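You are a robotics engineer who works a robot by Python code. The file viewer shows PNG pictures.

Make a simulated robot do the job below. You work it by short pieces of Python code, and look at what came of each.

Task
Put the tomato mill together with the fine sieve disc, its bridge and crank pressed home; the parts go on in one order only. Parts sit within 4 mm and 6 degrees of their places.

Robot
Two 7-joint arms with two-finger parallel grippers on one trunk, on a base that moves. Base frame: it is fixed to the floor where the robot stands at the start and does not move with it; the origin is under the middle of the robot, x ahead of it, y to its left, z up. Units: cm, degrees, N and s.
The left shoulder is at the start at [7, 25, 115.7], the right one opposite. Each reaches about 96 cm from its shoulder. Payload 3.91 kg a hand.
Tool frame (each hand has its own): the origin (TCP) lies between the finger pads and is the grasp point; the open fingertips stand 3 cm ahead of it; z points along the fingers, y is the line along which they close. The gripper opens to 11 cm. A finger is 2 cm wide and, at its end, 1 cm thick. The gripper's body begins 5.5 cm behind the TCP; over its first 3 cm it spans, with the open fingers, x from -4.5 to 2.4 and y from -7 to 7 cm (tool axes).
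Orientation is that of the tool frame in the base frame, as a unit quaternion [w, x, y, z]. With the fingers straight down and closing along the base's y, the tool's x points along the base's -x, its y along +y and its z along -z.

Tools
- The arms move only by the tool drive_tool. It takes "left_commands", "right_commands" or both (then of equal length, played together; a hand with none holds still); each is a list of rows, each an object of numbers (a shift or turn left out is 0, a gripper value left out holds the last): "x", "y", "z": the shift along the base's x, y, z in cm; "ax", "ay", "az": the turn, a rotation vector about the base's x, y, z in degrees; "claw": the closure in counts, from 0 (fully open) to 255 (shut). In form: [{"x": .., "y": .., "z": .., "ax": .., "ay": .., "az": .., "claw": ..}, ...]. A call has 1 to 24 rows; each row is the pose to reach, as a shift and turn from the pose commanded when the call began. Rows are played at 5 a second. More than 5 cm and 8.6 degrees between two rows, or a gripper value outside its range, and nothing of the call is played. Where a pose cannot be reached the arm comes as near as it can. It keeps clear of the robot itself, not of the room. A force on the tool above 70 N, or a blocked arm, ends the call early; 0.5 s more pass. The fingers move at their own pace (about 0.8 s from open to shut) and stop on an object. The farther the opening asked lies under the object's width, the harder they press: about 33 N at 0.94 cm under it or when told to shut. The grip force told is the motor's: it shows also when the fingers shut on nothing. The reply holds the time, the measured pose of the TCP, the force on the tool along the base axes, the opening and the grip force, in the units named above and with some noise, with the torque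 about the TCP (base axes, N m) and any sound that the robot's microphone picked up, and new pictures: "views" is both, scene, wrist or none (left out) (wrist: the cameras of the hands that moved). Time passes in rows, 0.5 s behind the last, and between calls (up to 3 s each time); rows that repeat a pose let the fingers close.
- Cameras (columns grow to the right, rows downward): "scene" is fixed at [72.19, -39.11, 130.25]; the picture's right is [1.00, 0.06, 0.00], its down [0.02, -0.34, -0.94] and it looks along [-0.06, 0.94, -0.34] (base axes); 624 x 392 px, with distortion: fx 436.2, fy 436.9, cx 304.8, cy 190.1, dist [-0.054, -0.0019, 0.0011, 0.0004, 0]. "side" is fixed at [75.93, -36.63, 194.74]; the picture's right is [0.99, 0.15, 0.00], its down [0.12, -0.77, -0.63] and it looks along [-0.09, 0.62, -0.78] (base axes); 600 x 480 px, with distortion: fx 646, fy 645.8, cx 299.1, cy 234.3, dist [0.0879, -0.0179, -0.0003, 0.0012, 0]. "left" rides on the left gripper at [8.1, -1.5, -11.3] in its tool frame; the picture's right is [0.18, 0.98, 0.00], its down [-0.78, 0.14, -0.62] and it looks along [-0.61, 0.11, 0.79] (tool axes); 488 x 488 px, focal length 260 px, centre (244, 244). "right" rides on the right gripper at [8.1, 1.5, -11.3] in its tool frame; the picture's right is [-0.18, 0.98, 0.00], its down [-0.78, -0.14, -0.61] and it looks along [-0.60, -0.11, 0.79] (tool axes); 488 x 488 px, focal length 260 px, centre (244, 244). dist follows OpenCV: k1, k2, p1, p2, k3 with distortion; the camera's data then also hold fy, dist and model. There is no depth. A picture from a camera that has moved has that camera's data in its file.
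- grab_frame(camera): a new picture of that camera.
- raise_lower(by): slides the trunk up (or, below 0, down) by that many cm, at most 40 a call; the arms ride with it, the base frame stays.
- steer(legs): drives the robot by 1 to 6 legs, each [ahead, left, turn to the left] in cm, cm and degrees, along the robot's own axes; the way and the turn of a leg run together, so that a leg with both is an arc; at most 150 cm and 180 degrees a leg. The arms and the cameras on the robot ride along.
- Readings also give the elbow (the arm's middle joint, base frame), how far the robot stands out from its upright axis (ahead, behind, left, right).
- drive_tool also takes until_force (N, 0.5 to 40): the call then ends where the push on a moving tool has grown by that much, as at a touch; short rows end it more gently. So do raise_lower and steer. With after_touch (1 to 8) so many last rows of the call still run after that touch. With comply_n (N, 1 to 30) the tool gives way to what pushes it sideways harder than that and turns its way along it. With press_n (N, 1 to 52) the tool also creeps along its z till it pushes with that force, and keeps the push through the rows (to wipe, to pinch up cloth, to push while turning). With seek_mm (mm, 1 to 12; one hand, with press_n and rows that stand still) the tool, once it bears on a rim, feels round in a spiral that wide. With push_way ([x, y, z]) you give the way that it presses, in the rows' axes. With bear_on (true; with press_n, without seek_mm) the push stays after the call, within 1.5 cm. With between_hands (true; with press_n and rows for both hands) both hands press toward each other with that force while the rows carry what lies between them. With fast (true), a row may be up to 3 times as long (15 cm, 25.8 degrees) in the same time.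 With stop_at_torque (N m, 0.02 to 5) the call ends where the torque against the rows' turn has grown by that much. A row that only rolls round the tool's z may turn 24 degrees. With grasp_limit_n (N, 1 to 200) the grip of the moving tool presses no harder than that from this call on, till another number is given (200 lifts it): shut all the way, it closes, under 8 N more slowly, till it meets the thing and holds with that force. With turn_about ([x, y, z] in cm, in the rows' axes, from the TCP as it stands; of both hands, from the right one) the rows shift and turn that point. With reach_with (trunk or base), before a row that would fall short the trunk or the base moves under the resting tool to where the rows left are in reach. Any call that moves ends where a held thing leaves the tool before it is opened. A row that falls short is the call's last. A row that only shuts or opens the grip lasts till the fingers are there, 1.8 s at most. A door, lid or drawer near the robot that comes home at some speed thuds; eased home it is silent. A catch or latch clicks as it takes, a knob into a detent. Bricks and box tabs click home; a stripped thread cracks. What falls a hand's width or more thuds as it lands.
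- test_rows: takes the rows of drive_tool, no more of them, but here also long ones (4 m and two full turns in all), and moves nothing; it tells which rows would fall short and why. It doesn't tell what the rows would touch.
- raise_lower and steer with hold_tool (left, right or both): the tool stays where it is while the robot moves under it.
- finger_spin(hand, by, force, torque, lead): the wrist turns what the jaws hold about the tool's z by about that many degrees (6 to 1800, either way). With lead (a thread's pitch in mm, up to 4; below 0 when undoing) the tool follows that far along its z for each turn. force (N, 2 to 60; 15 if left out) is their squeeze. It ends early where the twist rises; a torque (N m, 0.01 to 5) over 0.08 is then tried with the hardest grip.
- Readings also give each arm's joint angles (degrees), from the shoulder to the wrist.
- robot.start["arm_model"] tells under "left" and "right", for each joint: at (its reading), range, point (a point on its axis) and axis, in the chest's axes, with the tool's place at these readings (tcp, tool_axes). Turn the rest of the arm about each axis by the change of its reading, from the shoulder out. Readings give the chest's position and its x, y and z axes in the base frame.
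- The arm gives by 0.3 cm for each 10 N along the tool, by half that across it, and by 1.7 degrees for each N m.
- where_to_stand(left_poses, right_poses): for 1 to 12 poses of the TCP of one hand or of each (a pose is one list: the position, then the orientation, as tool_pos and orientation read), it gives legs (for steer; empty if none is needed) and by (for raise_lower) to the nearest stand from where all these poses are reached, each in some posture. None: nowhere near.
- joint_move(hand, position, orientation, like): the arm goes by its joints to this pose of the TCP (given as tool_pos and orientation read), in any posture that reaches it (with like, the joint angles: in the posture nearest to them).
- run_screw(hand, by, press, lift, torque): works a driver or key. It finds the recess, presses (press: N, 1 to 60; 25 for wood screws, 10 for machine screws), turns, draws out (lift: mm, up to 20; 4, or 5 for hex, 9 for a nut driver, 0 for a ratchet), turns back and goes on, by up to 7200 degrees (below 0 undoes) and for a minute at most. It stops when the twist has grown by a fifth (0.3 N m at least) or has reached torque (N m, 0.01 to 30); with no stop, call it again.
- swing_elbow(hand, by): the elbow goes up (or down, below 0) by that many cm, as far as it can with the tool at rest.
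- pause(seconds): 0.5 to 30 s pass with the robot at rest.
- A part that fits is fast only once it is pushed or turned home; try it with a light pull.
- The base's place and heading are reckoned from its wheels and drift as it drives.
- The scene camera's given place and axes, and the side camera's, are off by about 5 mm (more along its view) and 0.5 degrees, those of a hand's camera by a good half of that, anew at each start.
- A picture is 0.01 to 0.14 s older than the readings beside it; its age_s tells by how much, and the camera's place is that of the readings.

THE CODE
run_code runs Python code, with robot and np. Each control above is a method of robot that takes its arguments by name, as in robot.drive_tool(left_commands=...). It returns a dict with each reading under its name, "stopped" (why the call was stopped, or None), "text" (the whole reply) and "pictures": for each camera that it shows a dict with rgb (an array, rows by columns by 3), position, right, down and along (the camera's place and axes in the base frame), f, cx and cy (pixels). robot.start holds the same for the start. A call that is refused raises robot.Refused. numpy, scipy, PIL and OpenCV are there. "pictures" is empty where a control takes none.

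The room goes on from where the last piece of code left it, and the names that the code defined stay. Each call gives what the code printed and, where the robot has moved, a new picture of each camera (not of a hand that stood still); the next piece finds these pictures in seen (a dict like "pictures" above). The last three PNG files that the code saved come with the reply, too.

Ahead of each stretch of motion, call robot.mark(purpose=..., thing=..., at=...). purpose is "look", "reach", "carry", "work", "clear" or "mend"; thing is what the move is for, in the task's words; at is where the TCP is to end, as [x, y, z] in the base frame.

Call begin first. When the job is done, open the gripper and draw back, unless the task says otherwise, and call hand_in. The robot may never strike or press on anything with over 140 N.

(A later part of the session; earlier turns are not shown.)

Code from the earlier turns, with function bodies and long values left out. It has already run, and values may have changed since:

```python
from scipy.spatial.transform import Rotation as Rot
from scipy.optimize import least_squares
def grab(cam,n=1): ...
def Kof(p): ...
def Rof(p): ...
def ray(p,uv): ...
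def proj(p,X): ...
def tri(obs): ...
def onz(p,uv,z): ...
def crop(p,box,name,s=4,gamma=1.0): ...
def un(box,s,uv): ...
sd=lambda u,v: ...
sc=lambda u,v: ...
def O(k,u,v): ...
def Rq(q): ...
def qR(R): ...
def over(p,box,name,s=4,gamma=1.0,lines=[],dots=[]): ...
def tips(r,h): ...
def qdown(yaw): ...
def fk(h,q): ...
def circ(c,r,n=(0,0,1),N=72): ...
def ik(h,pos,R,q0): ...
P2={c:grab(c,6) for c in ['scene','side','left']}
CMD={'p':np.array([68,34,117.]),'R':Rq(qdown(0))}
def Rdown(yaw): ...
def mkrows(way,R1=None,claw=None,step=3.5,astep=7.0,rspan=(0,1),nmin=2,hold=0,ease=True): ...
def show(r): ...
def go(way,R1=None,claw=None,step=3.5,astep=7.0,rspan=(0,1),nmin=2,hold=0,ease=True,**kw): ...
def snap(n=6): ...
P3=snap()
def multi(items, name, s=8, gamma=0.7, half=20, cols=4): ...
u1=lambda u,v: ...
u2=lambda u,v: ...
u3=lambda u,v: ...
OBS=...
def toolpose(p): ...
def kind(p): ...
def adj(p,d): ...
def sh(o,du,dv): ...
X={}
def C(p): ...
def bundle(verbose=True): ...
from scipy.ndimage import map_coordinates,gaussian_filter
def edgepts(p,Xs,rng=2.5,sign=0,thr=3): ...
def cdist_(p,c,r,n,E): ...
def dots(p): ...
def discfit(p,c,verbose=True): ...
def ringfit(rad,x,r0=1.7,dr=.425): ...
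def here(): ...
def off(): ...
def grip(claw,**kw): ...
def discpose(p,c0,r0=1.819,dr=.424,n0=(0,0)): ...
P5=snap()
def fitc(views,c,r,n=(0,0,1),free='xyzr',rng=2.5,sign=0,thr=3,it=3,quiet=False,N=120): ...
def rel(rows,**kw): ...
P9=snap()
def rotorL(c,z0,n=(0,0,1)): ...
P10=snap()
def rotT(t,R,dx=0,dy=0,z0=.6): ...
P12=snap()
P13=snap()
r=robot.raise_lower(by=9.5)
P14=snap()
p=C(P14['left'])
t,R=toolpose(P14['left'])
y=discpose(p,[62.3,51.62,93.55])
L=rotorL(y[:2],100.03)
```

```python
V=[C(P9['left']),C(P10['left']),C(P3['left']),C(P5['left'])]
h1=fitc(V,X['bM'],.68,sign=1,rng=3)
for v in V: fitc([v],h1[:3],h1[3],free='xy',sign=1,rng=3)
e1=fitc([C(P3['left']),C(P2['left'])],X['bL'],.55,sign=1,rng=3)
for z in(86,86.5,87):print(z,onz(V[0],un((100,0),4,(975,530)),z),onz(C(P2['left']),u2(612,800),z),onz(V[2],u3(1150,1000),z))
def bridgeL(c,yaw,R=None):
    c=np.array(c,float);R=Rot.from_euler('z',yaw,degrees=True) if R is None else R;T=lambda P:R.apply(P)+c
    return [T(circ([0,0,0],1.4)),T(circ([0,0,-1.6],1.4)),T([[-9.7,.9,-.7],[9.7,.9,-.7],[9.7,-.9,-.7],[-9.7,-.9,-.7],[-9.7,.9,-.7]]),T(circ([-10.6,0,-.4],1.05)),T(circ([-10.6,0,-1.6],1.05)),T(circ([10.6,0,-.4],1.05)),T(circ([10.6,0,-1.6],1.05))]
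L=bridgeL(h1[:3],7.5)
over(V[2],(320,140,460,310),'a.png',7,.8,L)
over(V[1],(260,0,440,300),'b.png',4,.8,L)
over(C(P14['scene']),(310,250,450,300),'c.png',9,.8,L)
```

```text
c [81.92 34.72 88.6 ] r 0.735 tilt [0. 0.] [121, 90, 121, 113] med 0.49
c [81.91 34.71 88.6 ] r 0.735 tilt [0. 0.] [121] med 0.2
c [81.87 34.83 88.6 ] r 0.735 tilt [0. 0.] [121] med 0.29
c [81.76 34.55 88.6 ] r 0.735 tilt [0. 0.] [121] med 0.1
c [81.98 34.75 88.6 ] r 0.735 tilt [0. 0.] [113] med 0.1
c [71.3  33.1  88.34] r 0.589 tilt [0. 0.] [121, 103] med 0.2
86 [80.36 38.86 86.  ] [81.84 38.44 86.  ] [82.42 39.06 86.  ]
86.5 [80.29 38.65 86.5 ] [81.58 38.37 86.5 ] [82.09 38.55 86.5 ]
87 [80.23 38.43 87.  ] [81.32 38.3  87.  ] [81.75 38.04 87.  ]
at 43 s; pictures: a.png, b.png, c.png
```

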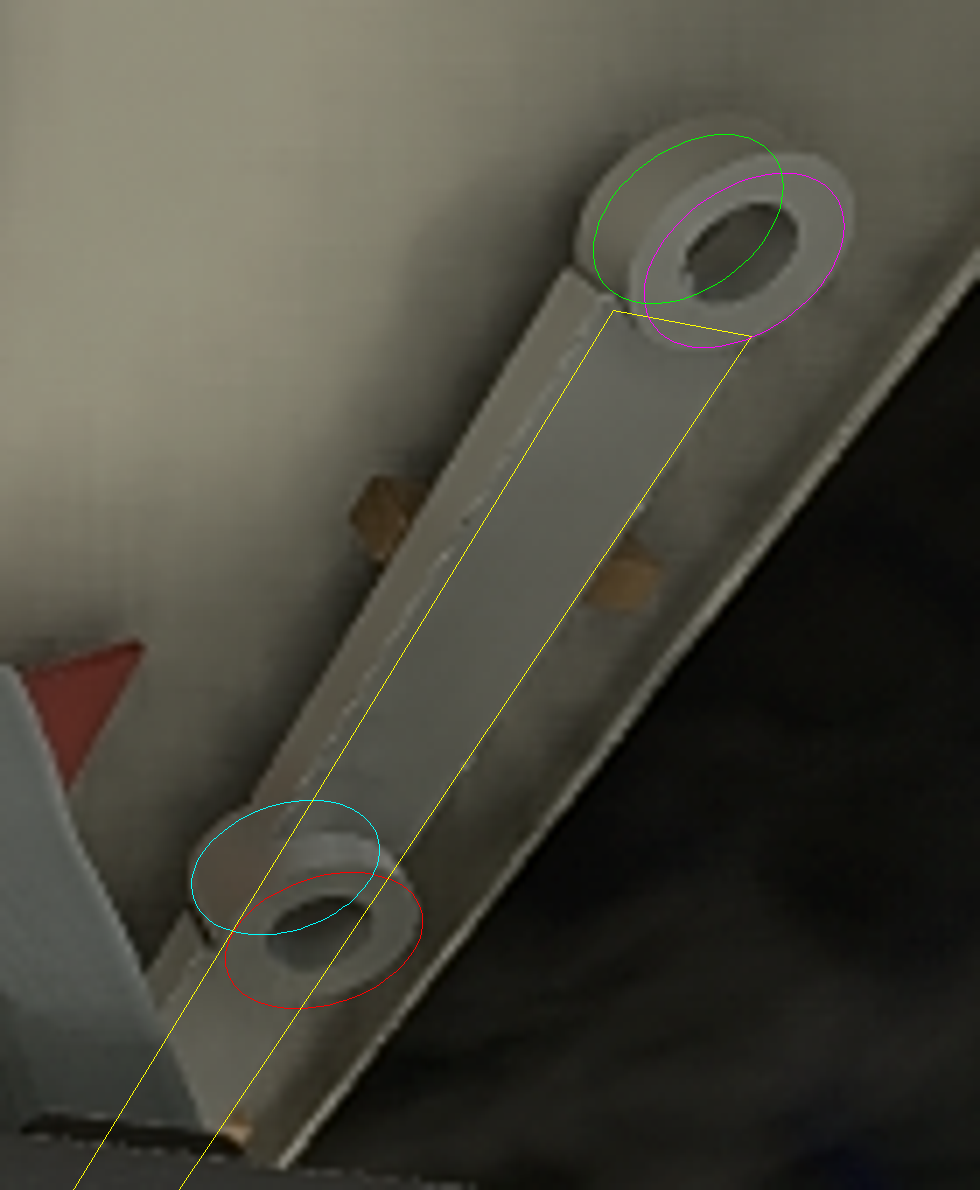

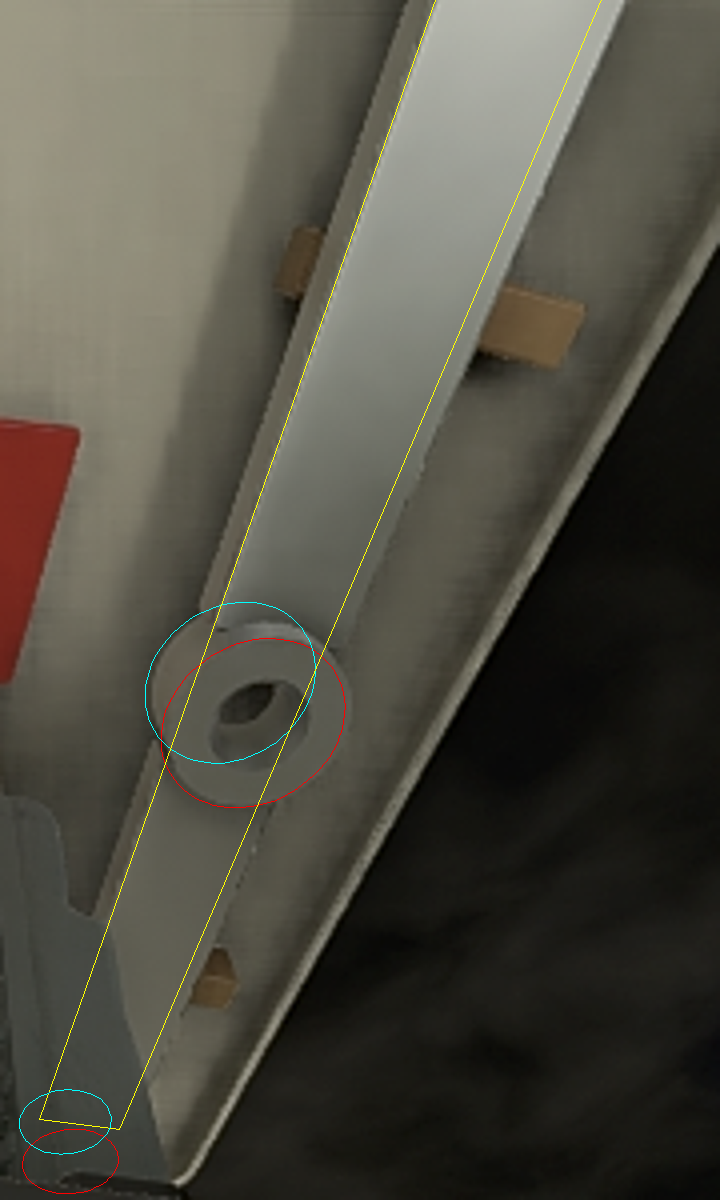

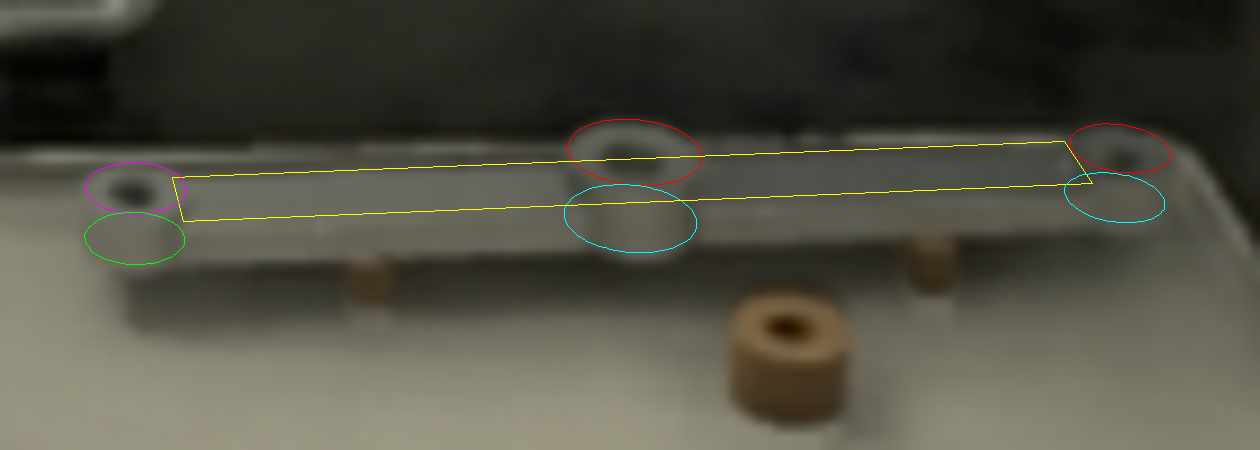

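```python
robot.mark(purpose='reach',thing='bridge',at=[81.9,34.7,89.6])
way=[[70.5,44.5,109.5],[79.5,36.8,102],[81.9,34.7,94]]
rows,_,_=mkrows(way+[[81.9,34.7,89.6]],step=4.2);tt=robot.test_rows(left_commands=rows)['text'];print(tt);assert 'fall short' not in tt
r=go(way,step=4.2,claw=163)
P15=snap();p=C(P15['left']);t,R=toolpose(P15['left']);print(t,R.apply([0,0,1]),r['left_elbow'],r['chest position'])
def bridgeL(c,yaw,R=None):
    c=np.array(c,float);R=Rot.from_euler('z',yaw,degrees=True) if R is None else R;T=lambda P:R.apply(P)+c
    return [T(circ([0,0,0],1.4)),T(circ([0,0,-1.6],1.4)),T([[-9.7,1.1,-.7],[9.7,1.1,-.7],[9.7,-1.1,-.7],[-9.7,-1.1,-.7],[-9.7,1.1,-.7]]),T(circ([-10.6,0,-.4],1.2)),T(circ([-10.6,0,-1.6],1.2)),T(circ([10.6,0,-.4],1.2)),T(circ([10.6,0,-1.6],1.2))]
h=fitc([p],[81.9,34.7,88.5],.73,free='xyr',sign=1,rng=4)
fitc([p,C(P9['left']),C(P10['left']),C(P5['left'])],h[:3],.73,sign=1,rng=3)
over(p,(140,0,380,300),'a.png',4,.8,bridgeL(h[:3],7.5))
```

```text
every row is in reach
{'tool_pos': [81.91, 34.66, 94.22], 'orientation': [-0.001, -0.069, 0.998, -0.002], 'force': [1.2, -0.1, -0.2], 'moment': [-0.01, 0.02, -0.05], 'finger_gap': 4.02, 'finger_force': 0.1, 'joint angles': [81.3, 37.6, -92.8, 79.3, 84.7, -80.6, 50.1]} stopped: None
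clock: 46.7
left joints allow a turn about the tool's z of: [220.0, -120.0]
[81.99900223 34.56608964 94.05278688] [-0.00248103 -0.00308996 -0.99999215] [53.23, 57.77, 119.3] [14.19, 9.93, 124.63]
c [81.85 34.78 88.5 ] r 0.751 tilt [0. 0.] [119] med 0.11
c [81.84 34.77 88.69] r 0.744 tilt [0. 0.] [121, 121, 121, 113] med 0.47
at 47 s; pictures: scene, left, side, a.png
```

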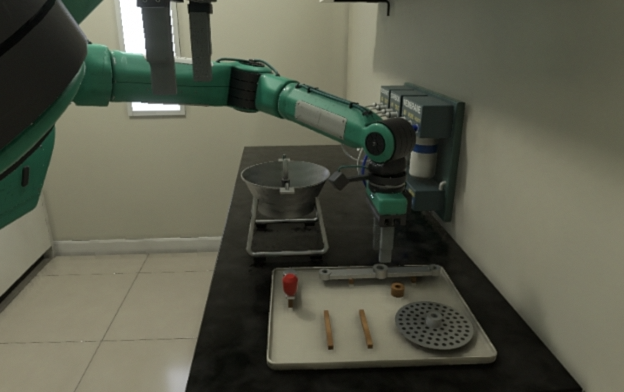

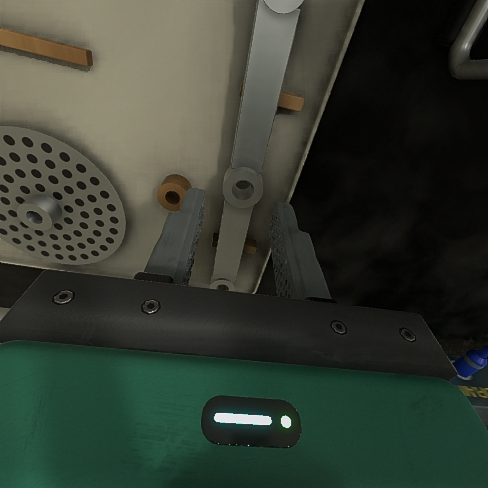

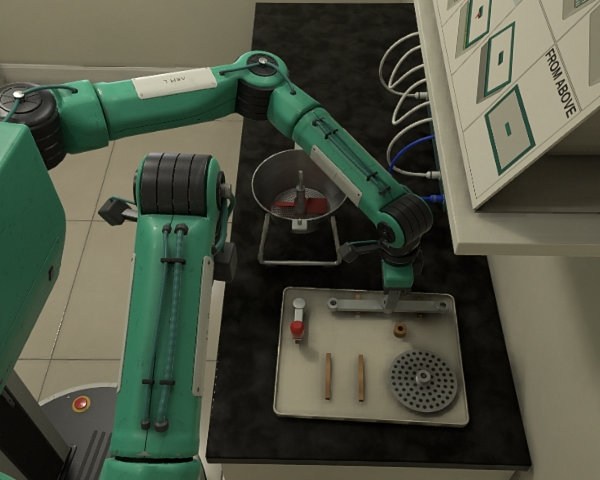

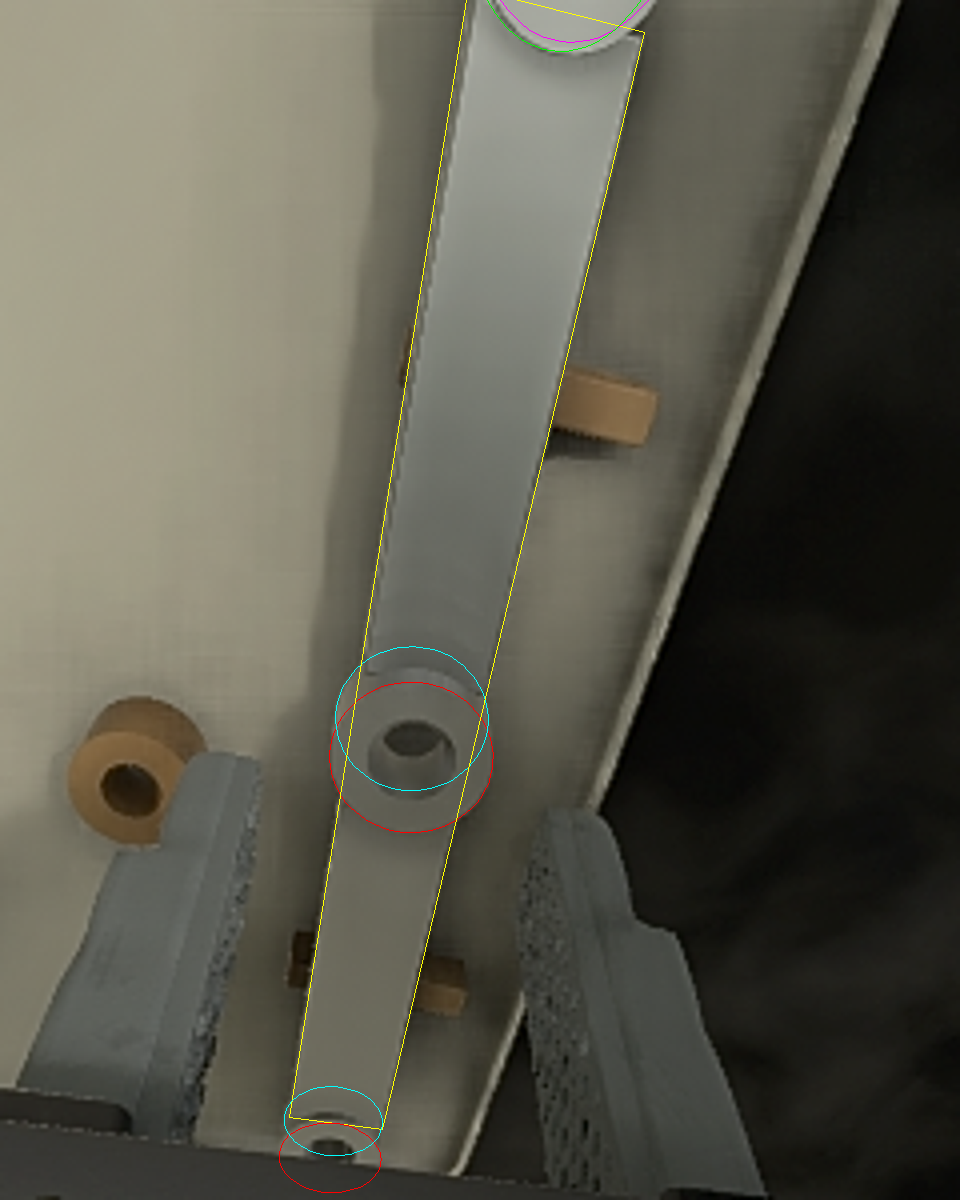

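```python
r=go([CMD['p']+[-.13,.18,-4.4]],step=2)
P16a=snap(4);p=C(P16a['left']);print(toolpose(P16a['left'])[0]);fitc([p],[81.85,34.75,88.5],.75,free='xyz',sign=1,rng=4)
r=grip(255)
P16=snap();p=C(P16['left']);t,R=toolpose(P16['left']);print(t,R.apply([0,0,1]),r['left_elbow'])
h=fitc([p],[81.85,34.75,88.5],.75,free='xyr',sign=1,rng=4)
over(p,(140,0,380,300),'a.png',4,.8,bridgeL(h[:3],7.5))
over(C(P16['scene']),(310,240,450,300),'c.png',9,.8)
```

```text
{'tool_pos': [81.76, 34.82, 89.68], 'orientation': [-0.001, -0.069, 0.998, -0.002], 'force': [0.4, 0.5, 0.4], 'moment': [0.03, -0.04, -0.01], 'finger_gap': 4.02, 'finger_force': 0.1, 'joint angles': [77.5, 36.9, -93.2, 77.5, 82.4, -77.2, 49.5]} stopped: None
clock: 47.9
left joints allow a turn about the tool's z of: [220.0, -120.0]
[81.72119946 34.85259882 89.60955199]
c [81.75 34.85 88.66] r 0.75 tilt [0. 0.] [121] med 0.1
{'tool_pos': [81.73, 34.89, 89.77], 'orientation': [-0.002, -0.069, 0.998, -0.002], 'force': [-0.5, 0.7, 0.5], 'mean force': [-0.23, -0.07, 0.19], 'moment': [-0.01, 0.11, -0.03], 'finger_gap': 2.75, 'finger_force': 33.3, 'joint angles': [77.5, 37.0, -93.2, 77.4, 82.5, -77.3, 49.4]} stopped: None
clock: 48.5
left joints allow a turn about the tool's z of: [220.0, -120.0]
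[81.74184595 34.82618441 89.62010905] [-0.00278525 -0.00320116 -0.999991  ] [53.03, 57.34, 117.23]
c [81.85 34.81 88.5 ] r 0.756 tilt [0. 0.] [121] med 0.1
at 49 s; pictures: scene, left, side, a.png, c.png
```

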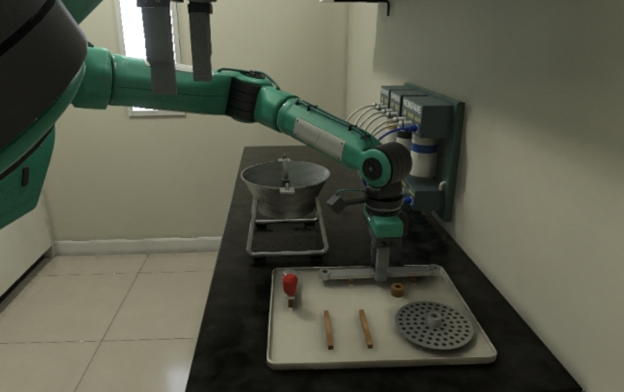

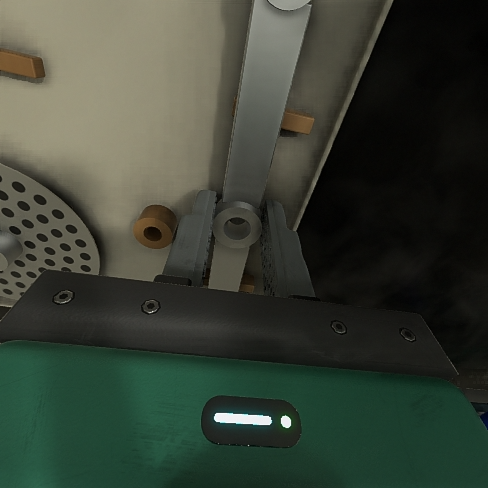

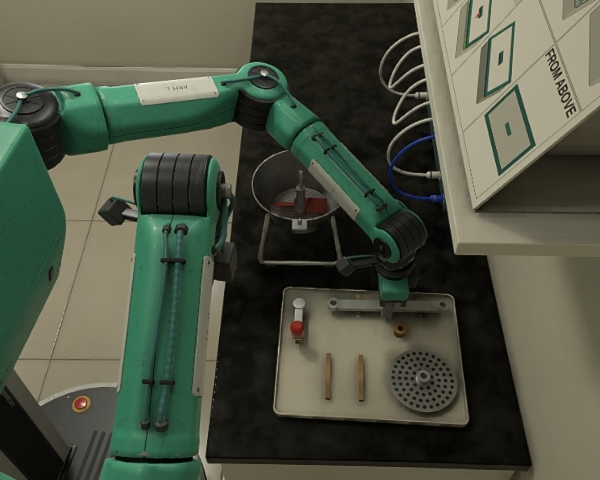

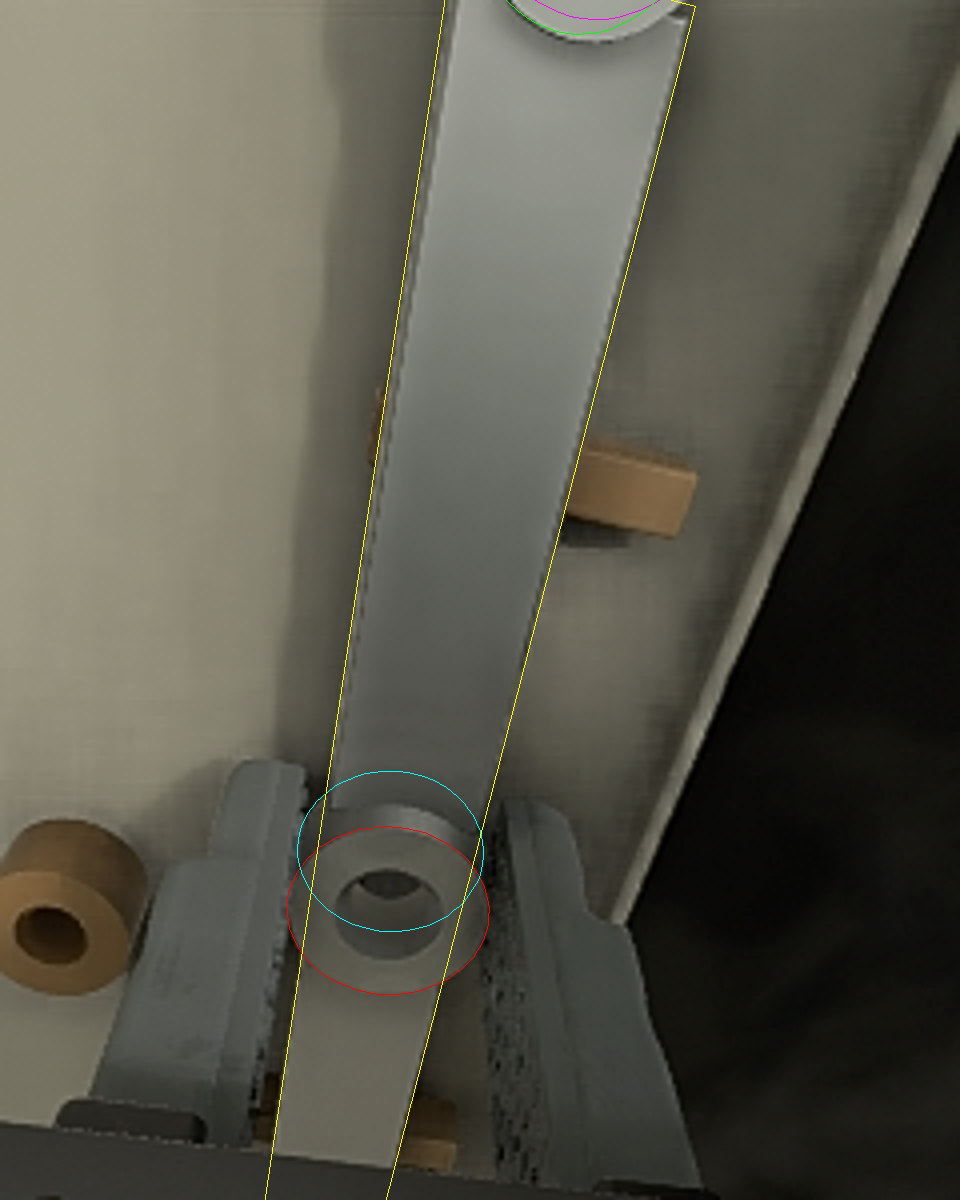

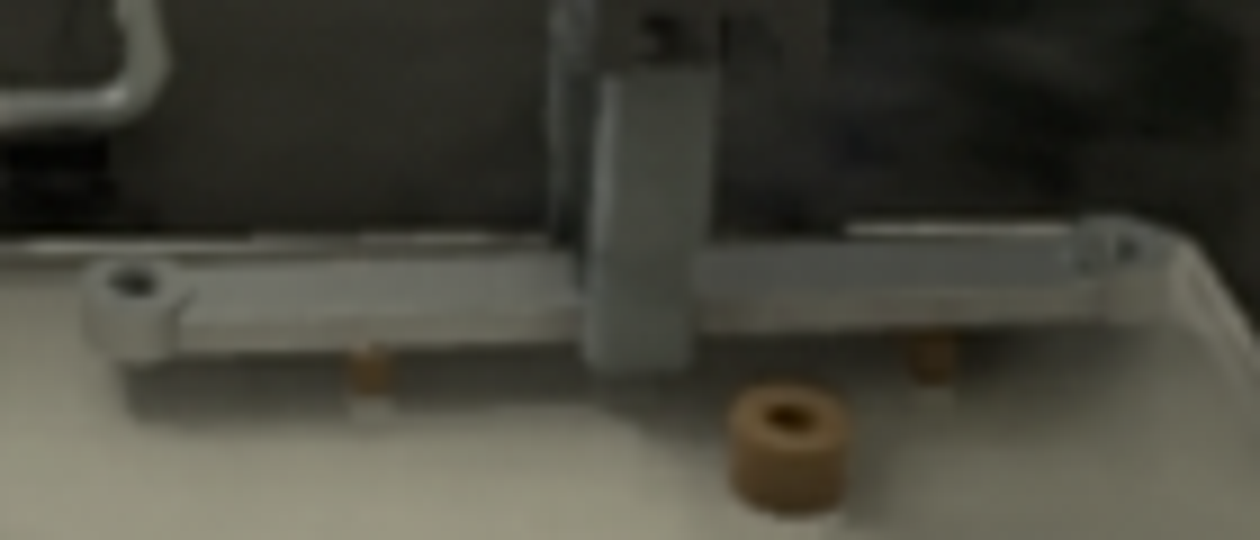

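```python
c0=CMD['p'].copy()
way=[[c0[0],c0[1],94],[80.5,36,102],[75,40.5,109.5],[68,46.6,111.5],[63,51,110.8],[62.3,51.62,109]]
rows,_,_=mkrows(way,Rdown(98),step=4.2,rspan=(.2,.92),astep=7);print(len(rows));tt=robot.test_rows(left_commands=rows)['text'];print(tt)
assert 'fall short' not in tt
robot.mark(purpose='carry',thing='bridge',at=[62.3,51.62,104.3])
r=go(way,Rdown(98),step=4.2,rspan=(.2,.92),astep=7)
P17=snap();p=C(P17['left']);t,R=toolpose(P17['left']);print(t,R.apply([0,0,1]),R.apply([-1,0,0]),r['left_elbow'])
y=discpose(p,[62.3,51.62,93.55]);a3=fitc([p],[62.3,51.66,101.6],9.5,free='xyzab',rng=5,sign=1,N=360)
h=fitc([p],t+[0,0,-1.05],.75,free='xyz',sign=1,rng=4)
crop(P17['left'],(60,0,420,320),'a.png',3.5,.7)
crop(P17['scene'],(255,135,320,200),'b.png',14,.7)
crop(P17['side'],(255,115,345,240),'c.png',8,.7)
```

```text
18
every row is in reach
{'tool_pos': [62.24, 51.67, 109.31], 'orientation': [0.001, 0.753, -0.658, 0.0], 'force': [0.4, 0.5, -1.5], 'moment': [0.01, 0.01, 0.0], 'finger_gap': 2.75, 'finger_force': 33.1, 'joint angles': [91.9, 76.5, -86.1, 115.5, 92.8, -94.8, 137.1]} stopped: None
clock: 52.6
left joints allow a turn about the tool's z of: [310.0, -30.0]
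[ 62.12827341  51.63122843 109.09682373] [-0.00149294 -0.00217611 -0.99999652] [-0.13560955  0.99076043 -0.00195355] [32.19, 73.05, 125.16]
disc [62.32 51.64 93.49] [-0.5   0.44] 0.0061 201
c [ 62.26  51.61 101.48] r 9.5 tilt [-0.5  0.1] [285] med 0.1
c [ 62.15  51.67 108.06] r 0.75 tilt [0. 0.] [121] med 0.1
at 53 s; pictures: scene, left, side, a.png, b.png, c.png
```

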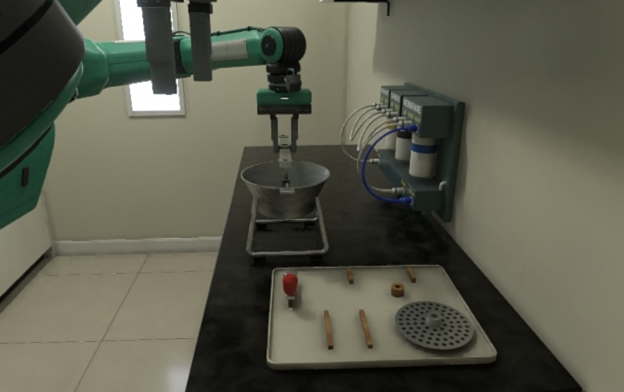

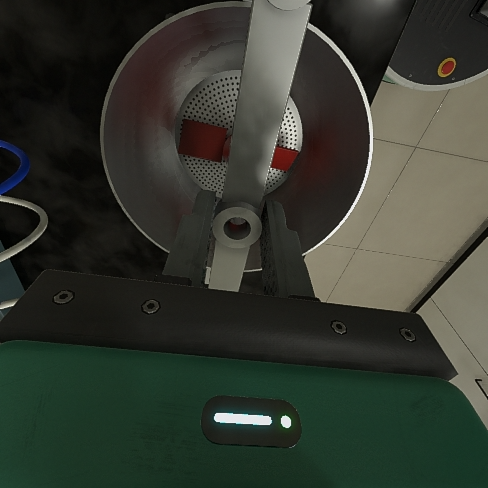

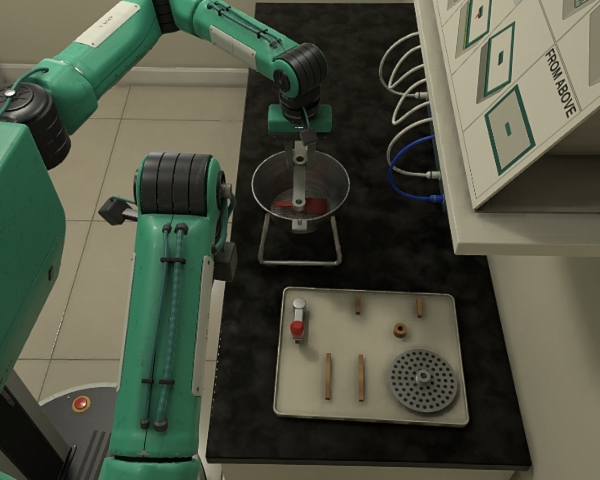

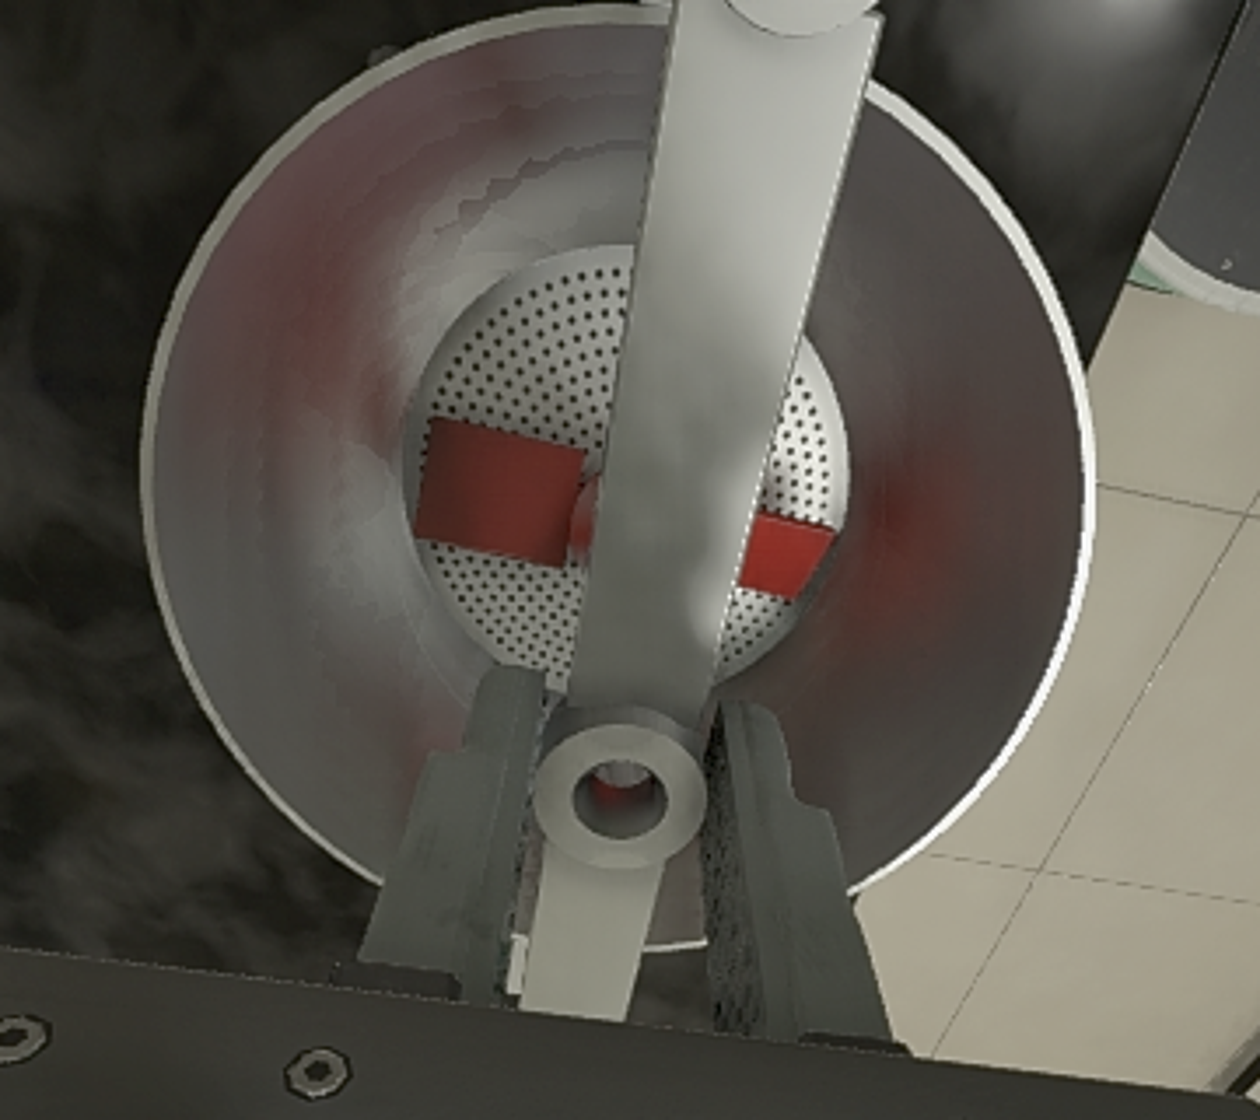

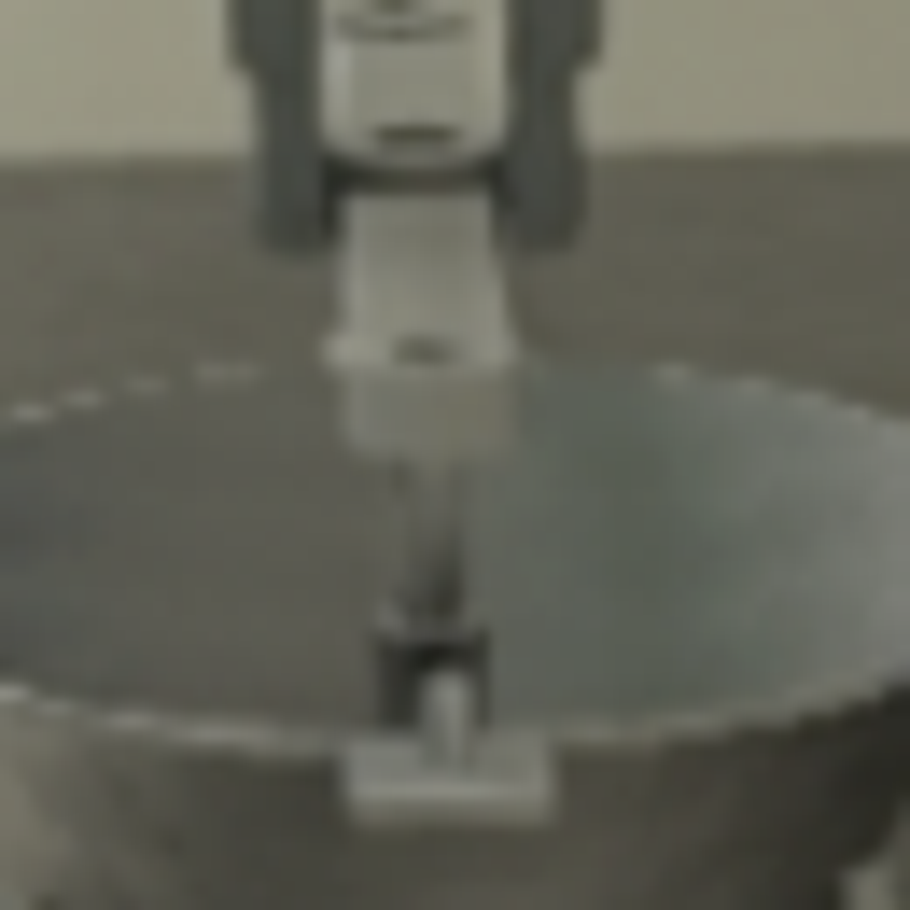

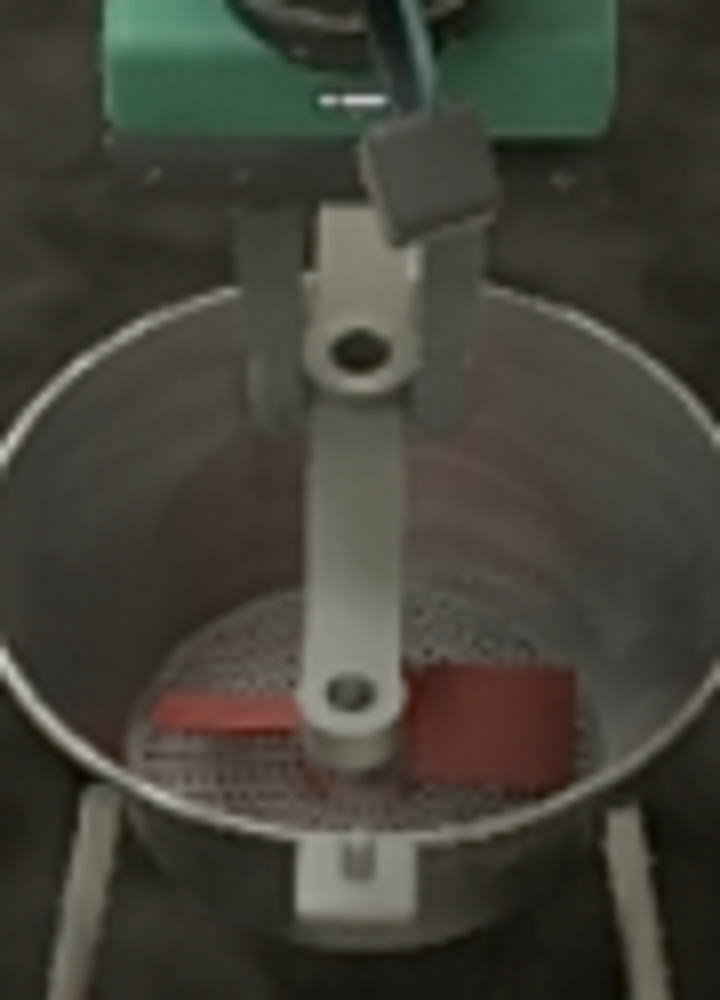

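```python
def bridge_fixed(P,c,yaw=97.6):
    Vf=[C(P['scene']),C(P['side'])];d_=np.array([np.cos(np.radians(yaw)),np.sin(np.radians(yaw)),0])
    m=fitc(Vf,c,.72,free='xyz',sign=1,rng=2);n=fitc(Vf,c-10.6*d_-[0,0,.4],.55,free='xyz',sign=1,rng=2)
    for v in Vf:
        a=fitc([v],m[:3],.72,free='xy',sign=1,rng=2,quiet=True);b=fitc([v],n[:3],.55,free='xy',sign=1,rng=2,quiet=True);print('  ',a[:2].round(2),b[:2].round(2),np.degrees(np.arctan2(*(a-b)[[1,0]])).round(2))
    return m,n
m,n=bridge_fixed(P17,h[:3])
for k in['pinN','pinF','tabN1','tabN2','tabF1','tabF2']:print(k,tri([(C(o[0]),o[1]) for o in OBS[k] if kind(o[0])!='left']),X[k].round(2))
def baryaw(p,c,yaw,dz=-.7,span=(2.2,8.8),w=1.0):
    g=gaussian_filter(p['flt'].mean(2),.6);R_=Rot.from_euler('z',yaw,degrees=True);out=[]
    for s_ in(1,-1):
        E=[]
        for x in -np.linspace(*span,40):
            ys=s_*w+np.linspace(-.22,.22,89);uv=proj(p,R_.apply(np.c_[np.full(89,x),ys,np.full(89,dz)])+c);v=abs(np.gradient(map_coordinates(g,[uv[:,1],uv[:,0]],order=3,prefilter=False)));E.append((x,ys[v.argmax()]))
        E=np.array(E);s=least_squares(lambda a:a[0]+a[1]*E[:,0]-E[:,1],[np.median(E[:,1]),0],loss='cauchy',f_scale=.01);out.append((round(s.x[0],3),round(yaw+np.degrees(s.x[1]),2),round(np.median(abs(s.fun)),3)))
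    return out
print(baryaw(p,h[:3],97.6))
# pins' line from the close hand-camera views
for P in(P5,):
    q=C(P['left']);pp={k:onz(q,[o for o in OBS[k] if o[0] is P['left']][0][1],X[k][2]) for k in['pinN','pinF','tabN1','tabN2','tabF1','tabF2']}
    print([np.degrees(np.arctan2(*(pp[a]-pp[b])[[1,0]])).round(2) for a,b in[('pinF','pinN'),('tabF1','tabN1'),('tabF2','tabN2')]])
```

```text
c [ 62.12  51.78 107.93] r 0.72 tilt [0. 0.] [68, 121] med 0.1
c [ 63.47  41.32 107.49] r 0.55 tilt [0. 0.] [106, 121] med 0.1
   [62.13 51.76] [63.43 41.14] 96.97
   [62.12 51.78] [63.48 41.32] 97.38
pinN (array([ 63.67,  41.23, 102.75]), [0.01, 0.01]) [ 63.68  41.12 102.75]
pinF (array([ 60.87,  62.06, 102.88]), [0.01, 0.01]) [ 60.82  62.08 102.84]
tabN1 (array([ 62.42,  39.71, 101.46]), [0.01, 0.01]) [ 62.49  39.77 101.48]
tabN2 (array([ 65.24,  40.06, 101.49]), [0.02, 0.02]) [ 65.19  40.14 101.49]
tabF1 (array([ 59.29,  63.13, 101.5 ]), [0.01, 0.01]) [ 59.29  63.09 101.55]
tabF2 (array([ 62.09,  63.43, 101.56]), [0.01, 0.01]) [ 62.09  63.51 101.52]
[(np.float64(1.055), np.float64(97.43), np.float64(0.007)), (np.float64(-1.145), np.float64(96.43), np.float64(0.037))]
[np.float64(97.74), np.float64(97.81), np.float64(97.53)]
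at 53 s; pictures: none, as the robot has not moved
```

```python
r=rel([dict(x=.11,y=-.09,az=.35,z=-float(z)) for z in np.arange(.35,2.85,.35)],until_force=5)
P18=snap();p=C(P18['left']);t,R=toolpose(P18['left']);print(t,R.apply([0,0,1]),R.apply([-1,0,0]))
y=discpose(p,[62.3,51.62,93.55]);a3=fitc([p],[62.3,51.66,101.6],9.5,free='xyzab',rng=5,sign=1,N=360)
h=fitc([p],t+[0,0,-1.05],.75,free='xyz',sign=1,rng=4);m,n=bridge_fixed(P18,t+[0,0,-1.1]);print(baryaw(p,h[:3],97.6))
crop(P18['left'],(160,150,320,310),'a.png',6,.7)
crop(P18['scene'],(255,135,320,200),'b.png',14,.7)
crop(P18['side'],(255,130,345,240),'c.png',8,.7)
```

```text
{'tool_pos': [62.38, 51.52, 106.29], 'orientation': [0.002, 0.756, -0.654, 0.0], 'force': [-0.5, -0.9, -1.2], 'moment': [0.03, 0.0, -0.03], 'finger_gap': 2.75, 'finger_force': 33.2, 'joint angles': [89.6, 76.4, -88.3, 115.6, 90.5, -91.0, 137.5]} stopped: None
clock: 54.7
left joints allow a turn about the tool's z of: [310.0, -30.0]
[ 62.41760925  51.57244794 106.33472804] [-1.60110308e-04 -7.30229415e-04 -9.99999721e-01] [-1.45205086e-01  9.89401331e-01 -6.99241320e-04]
disc [62.48 51.75 93.6 ] [-0.47  0.24] 0.0074 216
c [ 62.41  51.69 101.59] r 9.5 tilt [-0.5 -0.1] [280] med 0.1
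c [ 62.43  51.68 105.23] r 0.75 tilt [0. 0.] [121] med 0.1
c [ 62.24  51.62 105.09] r 0.72 tilt [0. 0.] [104, 108] med 0.06
c [ 63.69  41.15 104.67] r 0.55 tilt [0. 0.] [121, 121] med 0.1
   [62.27 51.58] [63.65 41.14] 97.56
   [62.24 51.61] [63.69 41.15] 97.89
[(np.float64(1.067), np.float64(98.09), np.float64(0.006)), (np.float64(-1.118), np.float64(97.28), np.float64(0.018))]
at 55 s; pictures: scene, left, side, a.png, b.png, c.png
```

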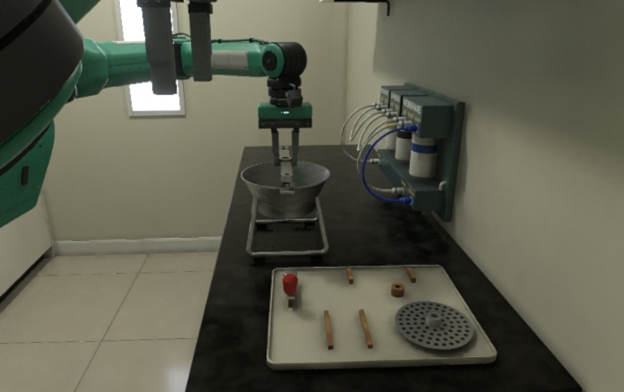

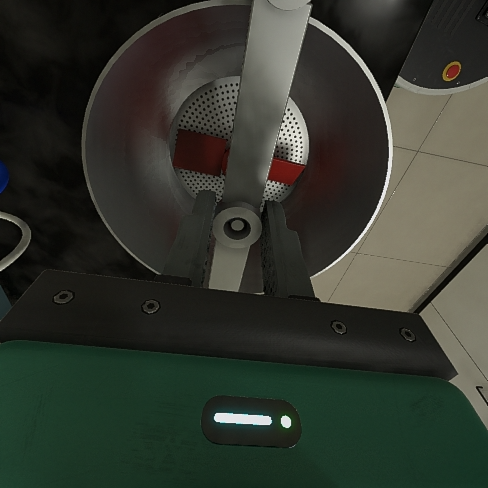

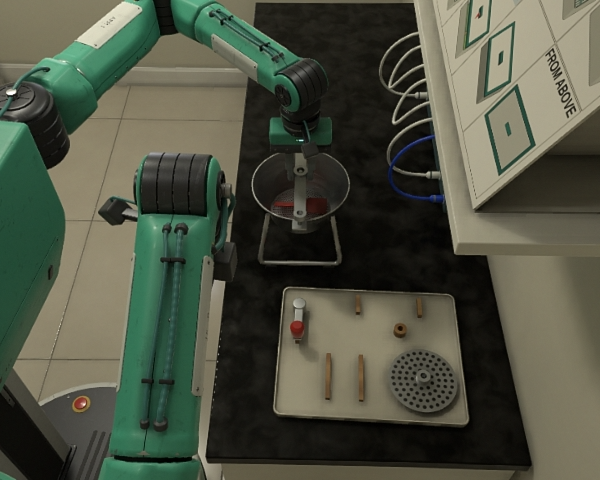

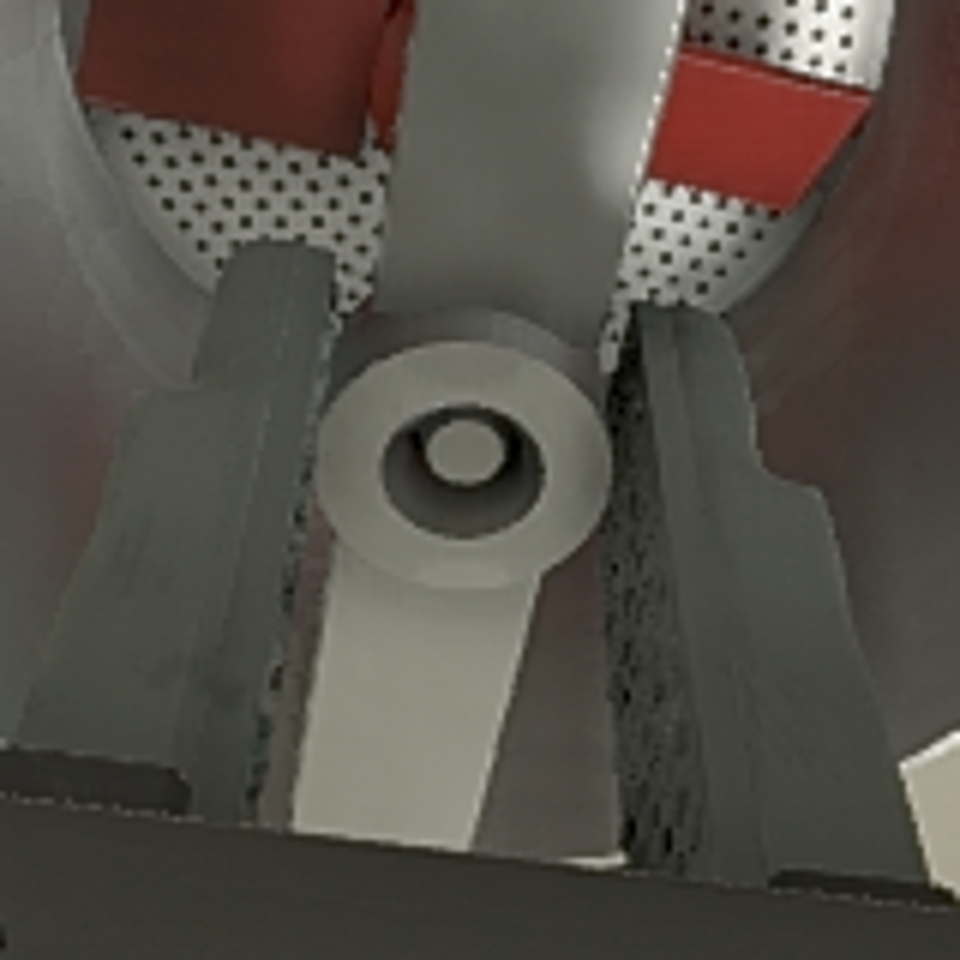

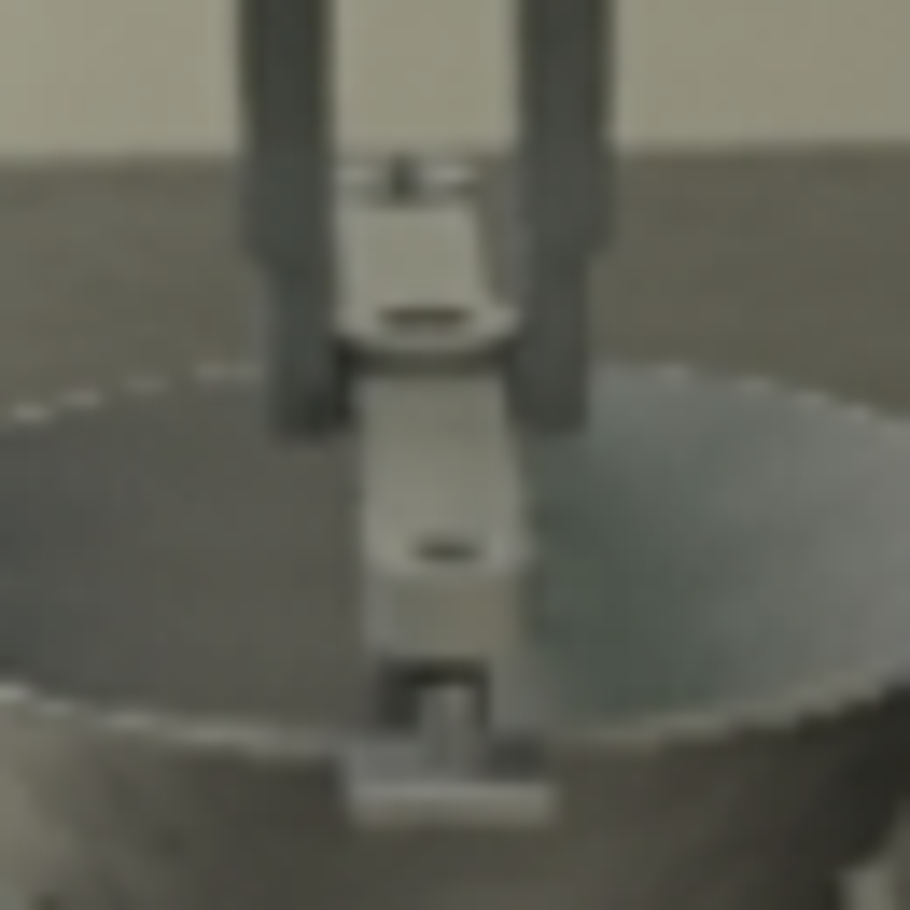

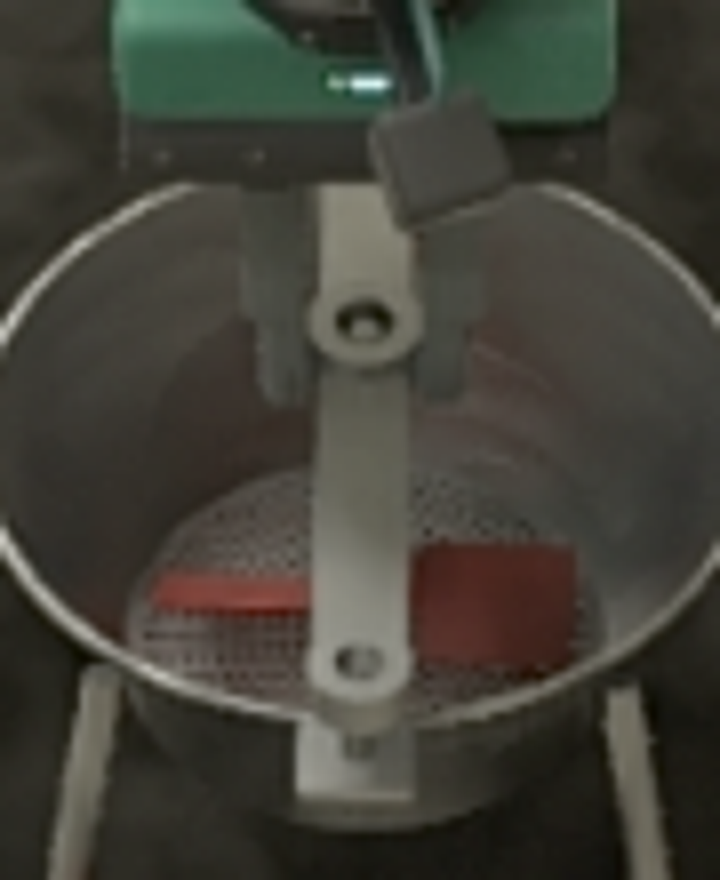

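```python
r=rel([dict(z=-float(z)) for z in np.arange(.2,2.5,.2)],until_force=7)
def bcheck():
    global P,p,t,R,h
    P=snap();p=C(P['left']);t,R=toolpose(P['left']);print(t,R.apply([0,0,1]),R.apply([-1,0,0]))
    y=discpose(p,[62.3,51.62,93.55]);a3=fitc([p],[62.3,51.66,101.6],9.5,free='xyzab',rng=5,sign=1,N=360)
    h=fitc([p],t+[0,0,-1.05],1.4,free='xyz',sign=0,rng=3);m,n=bridge_fixed(P,t+[0,0,-1.2])
    crop(P['left'],(100,0,400,320),'a.png',3.5,.7)
    crop(P['scene'],(255,140,320,200),'b.png',14,.7)
    crop(P['side'],(255,135,345,240),'c.png',8,.7)
    return P
P19=bcheck()
```

```text
{'tool_pos': [62.41, 51.5, 104.55], 'orientation': [0.0, 0.756, -0.655, 0.001], 'force': [-0.1, -3.6, -1.9], 'moment': [0.06, -0.07, 0.03], 'finger_gap': 2.75, 'finger_force': 33.0, 'joint angles': [87.5, 76.4, -88.9, 115.8, 88.7, -88.8, 137.6]} stopped: stopped in row 12 (left hand): the force on the tool changed by as much as was asked; the commanded pose now lies on the row's line, as far along as the tool got
clock: 57.6
left joints allow a turn about the tool's z of: [310.0, -30.0]
heard: snap
stopped in row 12 (left hand): the force on the tool changed by as much as was asked; the commanded pose now lies on the row's line, as far along as the tool got
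[ 62.3961248   51.37240415 104.54420884] [-1.53444257e-04  4.87587898e-04 -9.99999869e-01] [-1.42866747e-01  9.89741804e-01  5.04508274e-04]
disc [62.41 51.66 93.63] [-0.39 -0.2 ] 0.0064 206
c [ 62.36  51.61 101.62] r 9.5 tilt [-0.3 -0.1] [263] med 0.1
c [ 62.37  51.58 103.26] r 1.4 tilt [0. 0.] [101] med 0.1
c [ 62.28  51.3  103.46] r 0.72 tilt [0. 0.] [64, 97] med 0.1
c [ 63.68  40.9  102.98] r 0.55 tilt [0. 0.] [101, 121] med 0.22
   [62.46 51.48] [63.67 40.89] 96.53
   [62.28 51.3 ] [63.7 40.9] 97.8
at 58 s; pictures: scene, left, side, a.png, b.png, c.png
```

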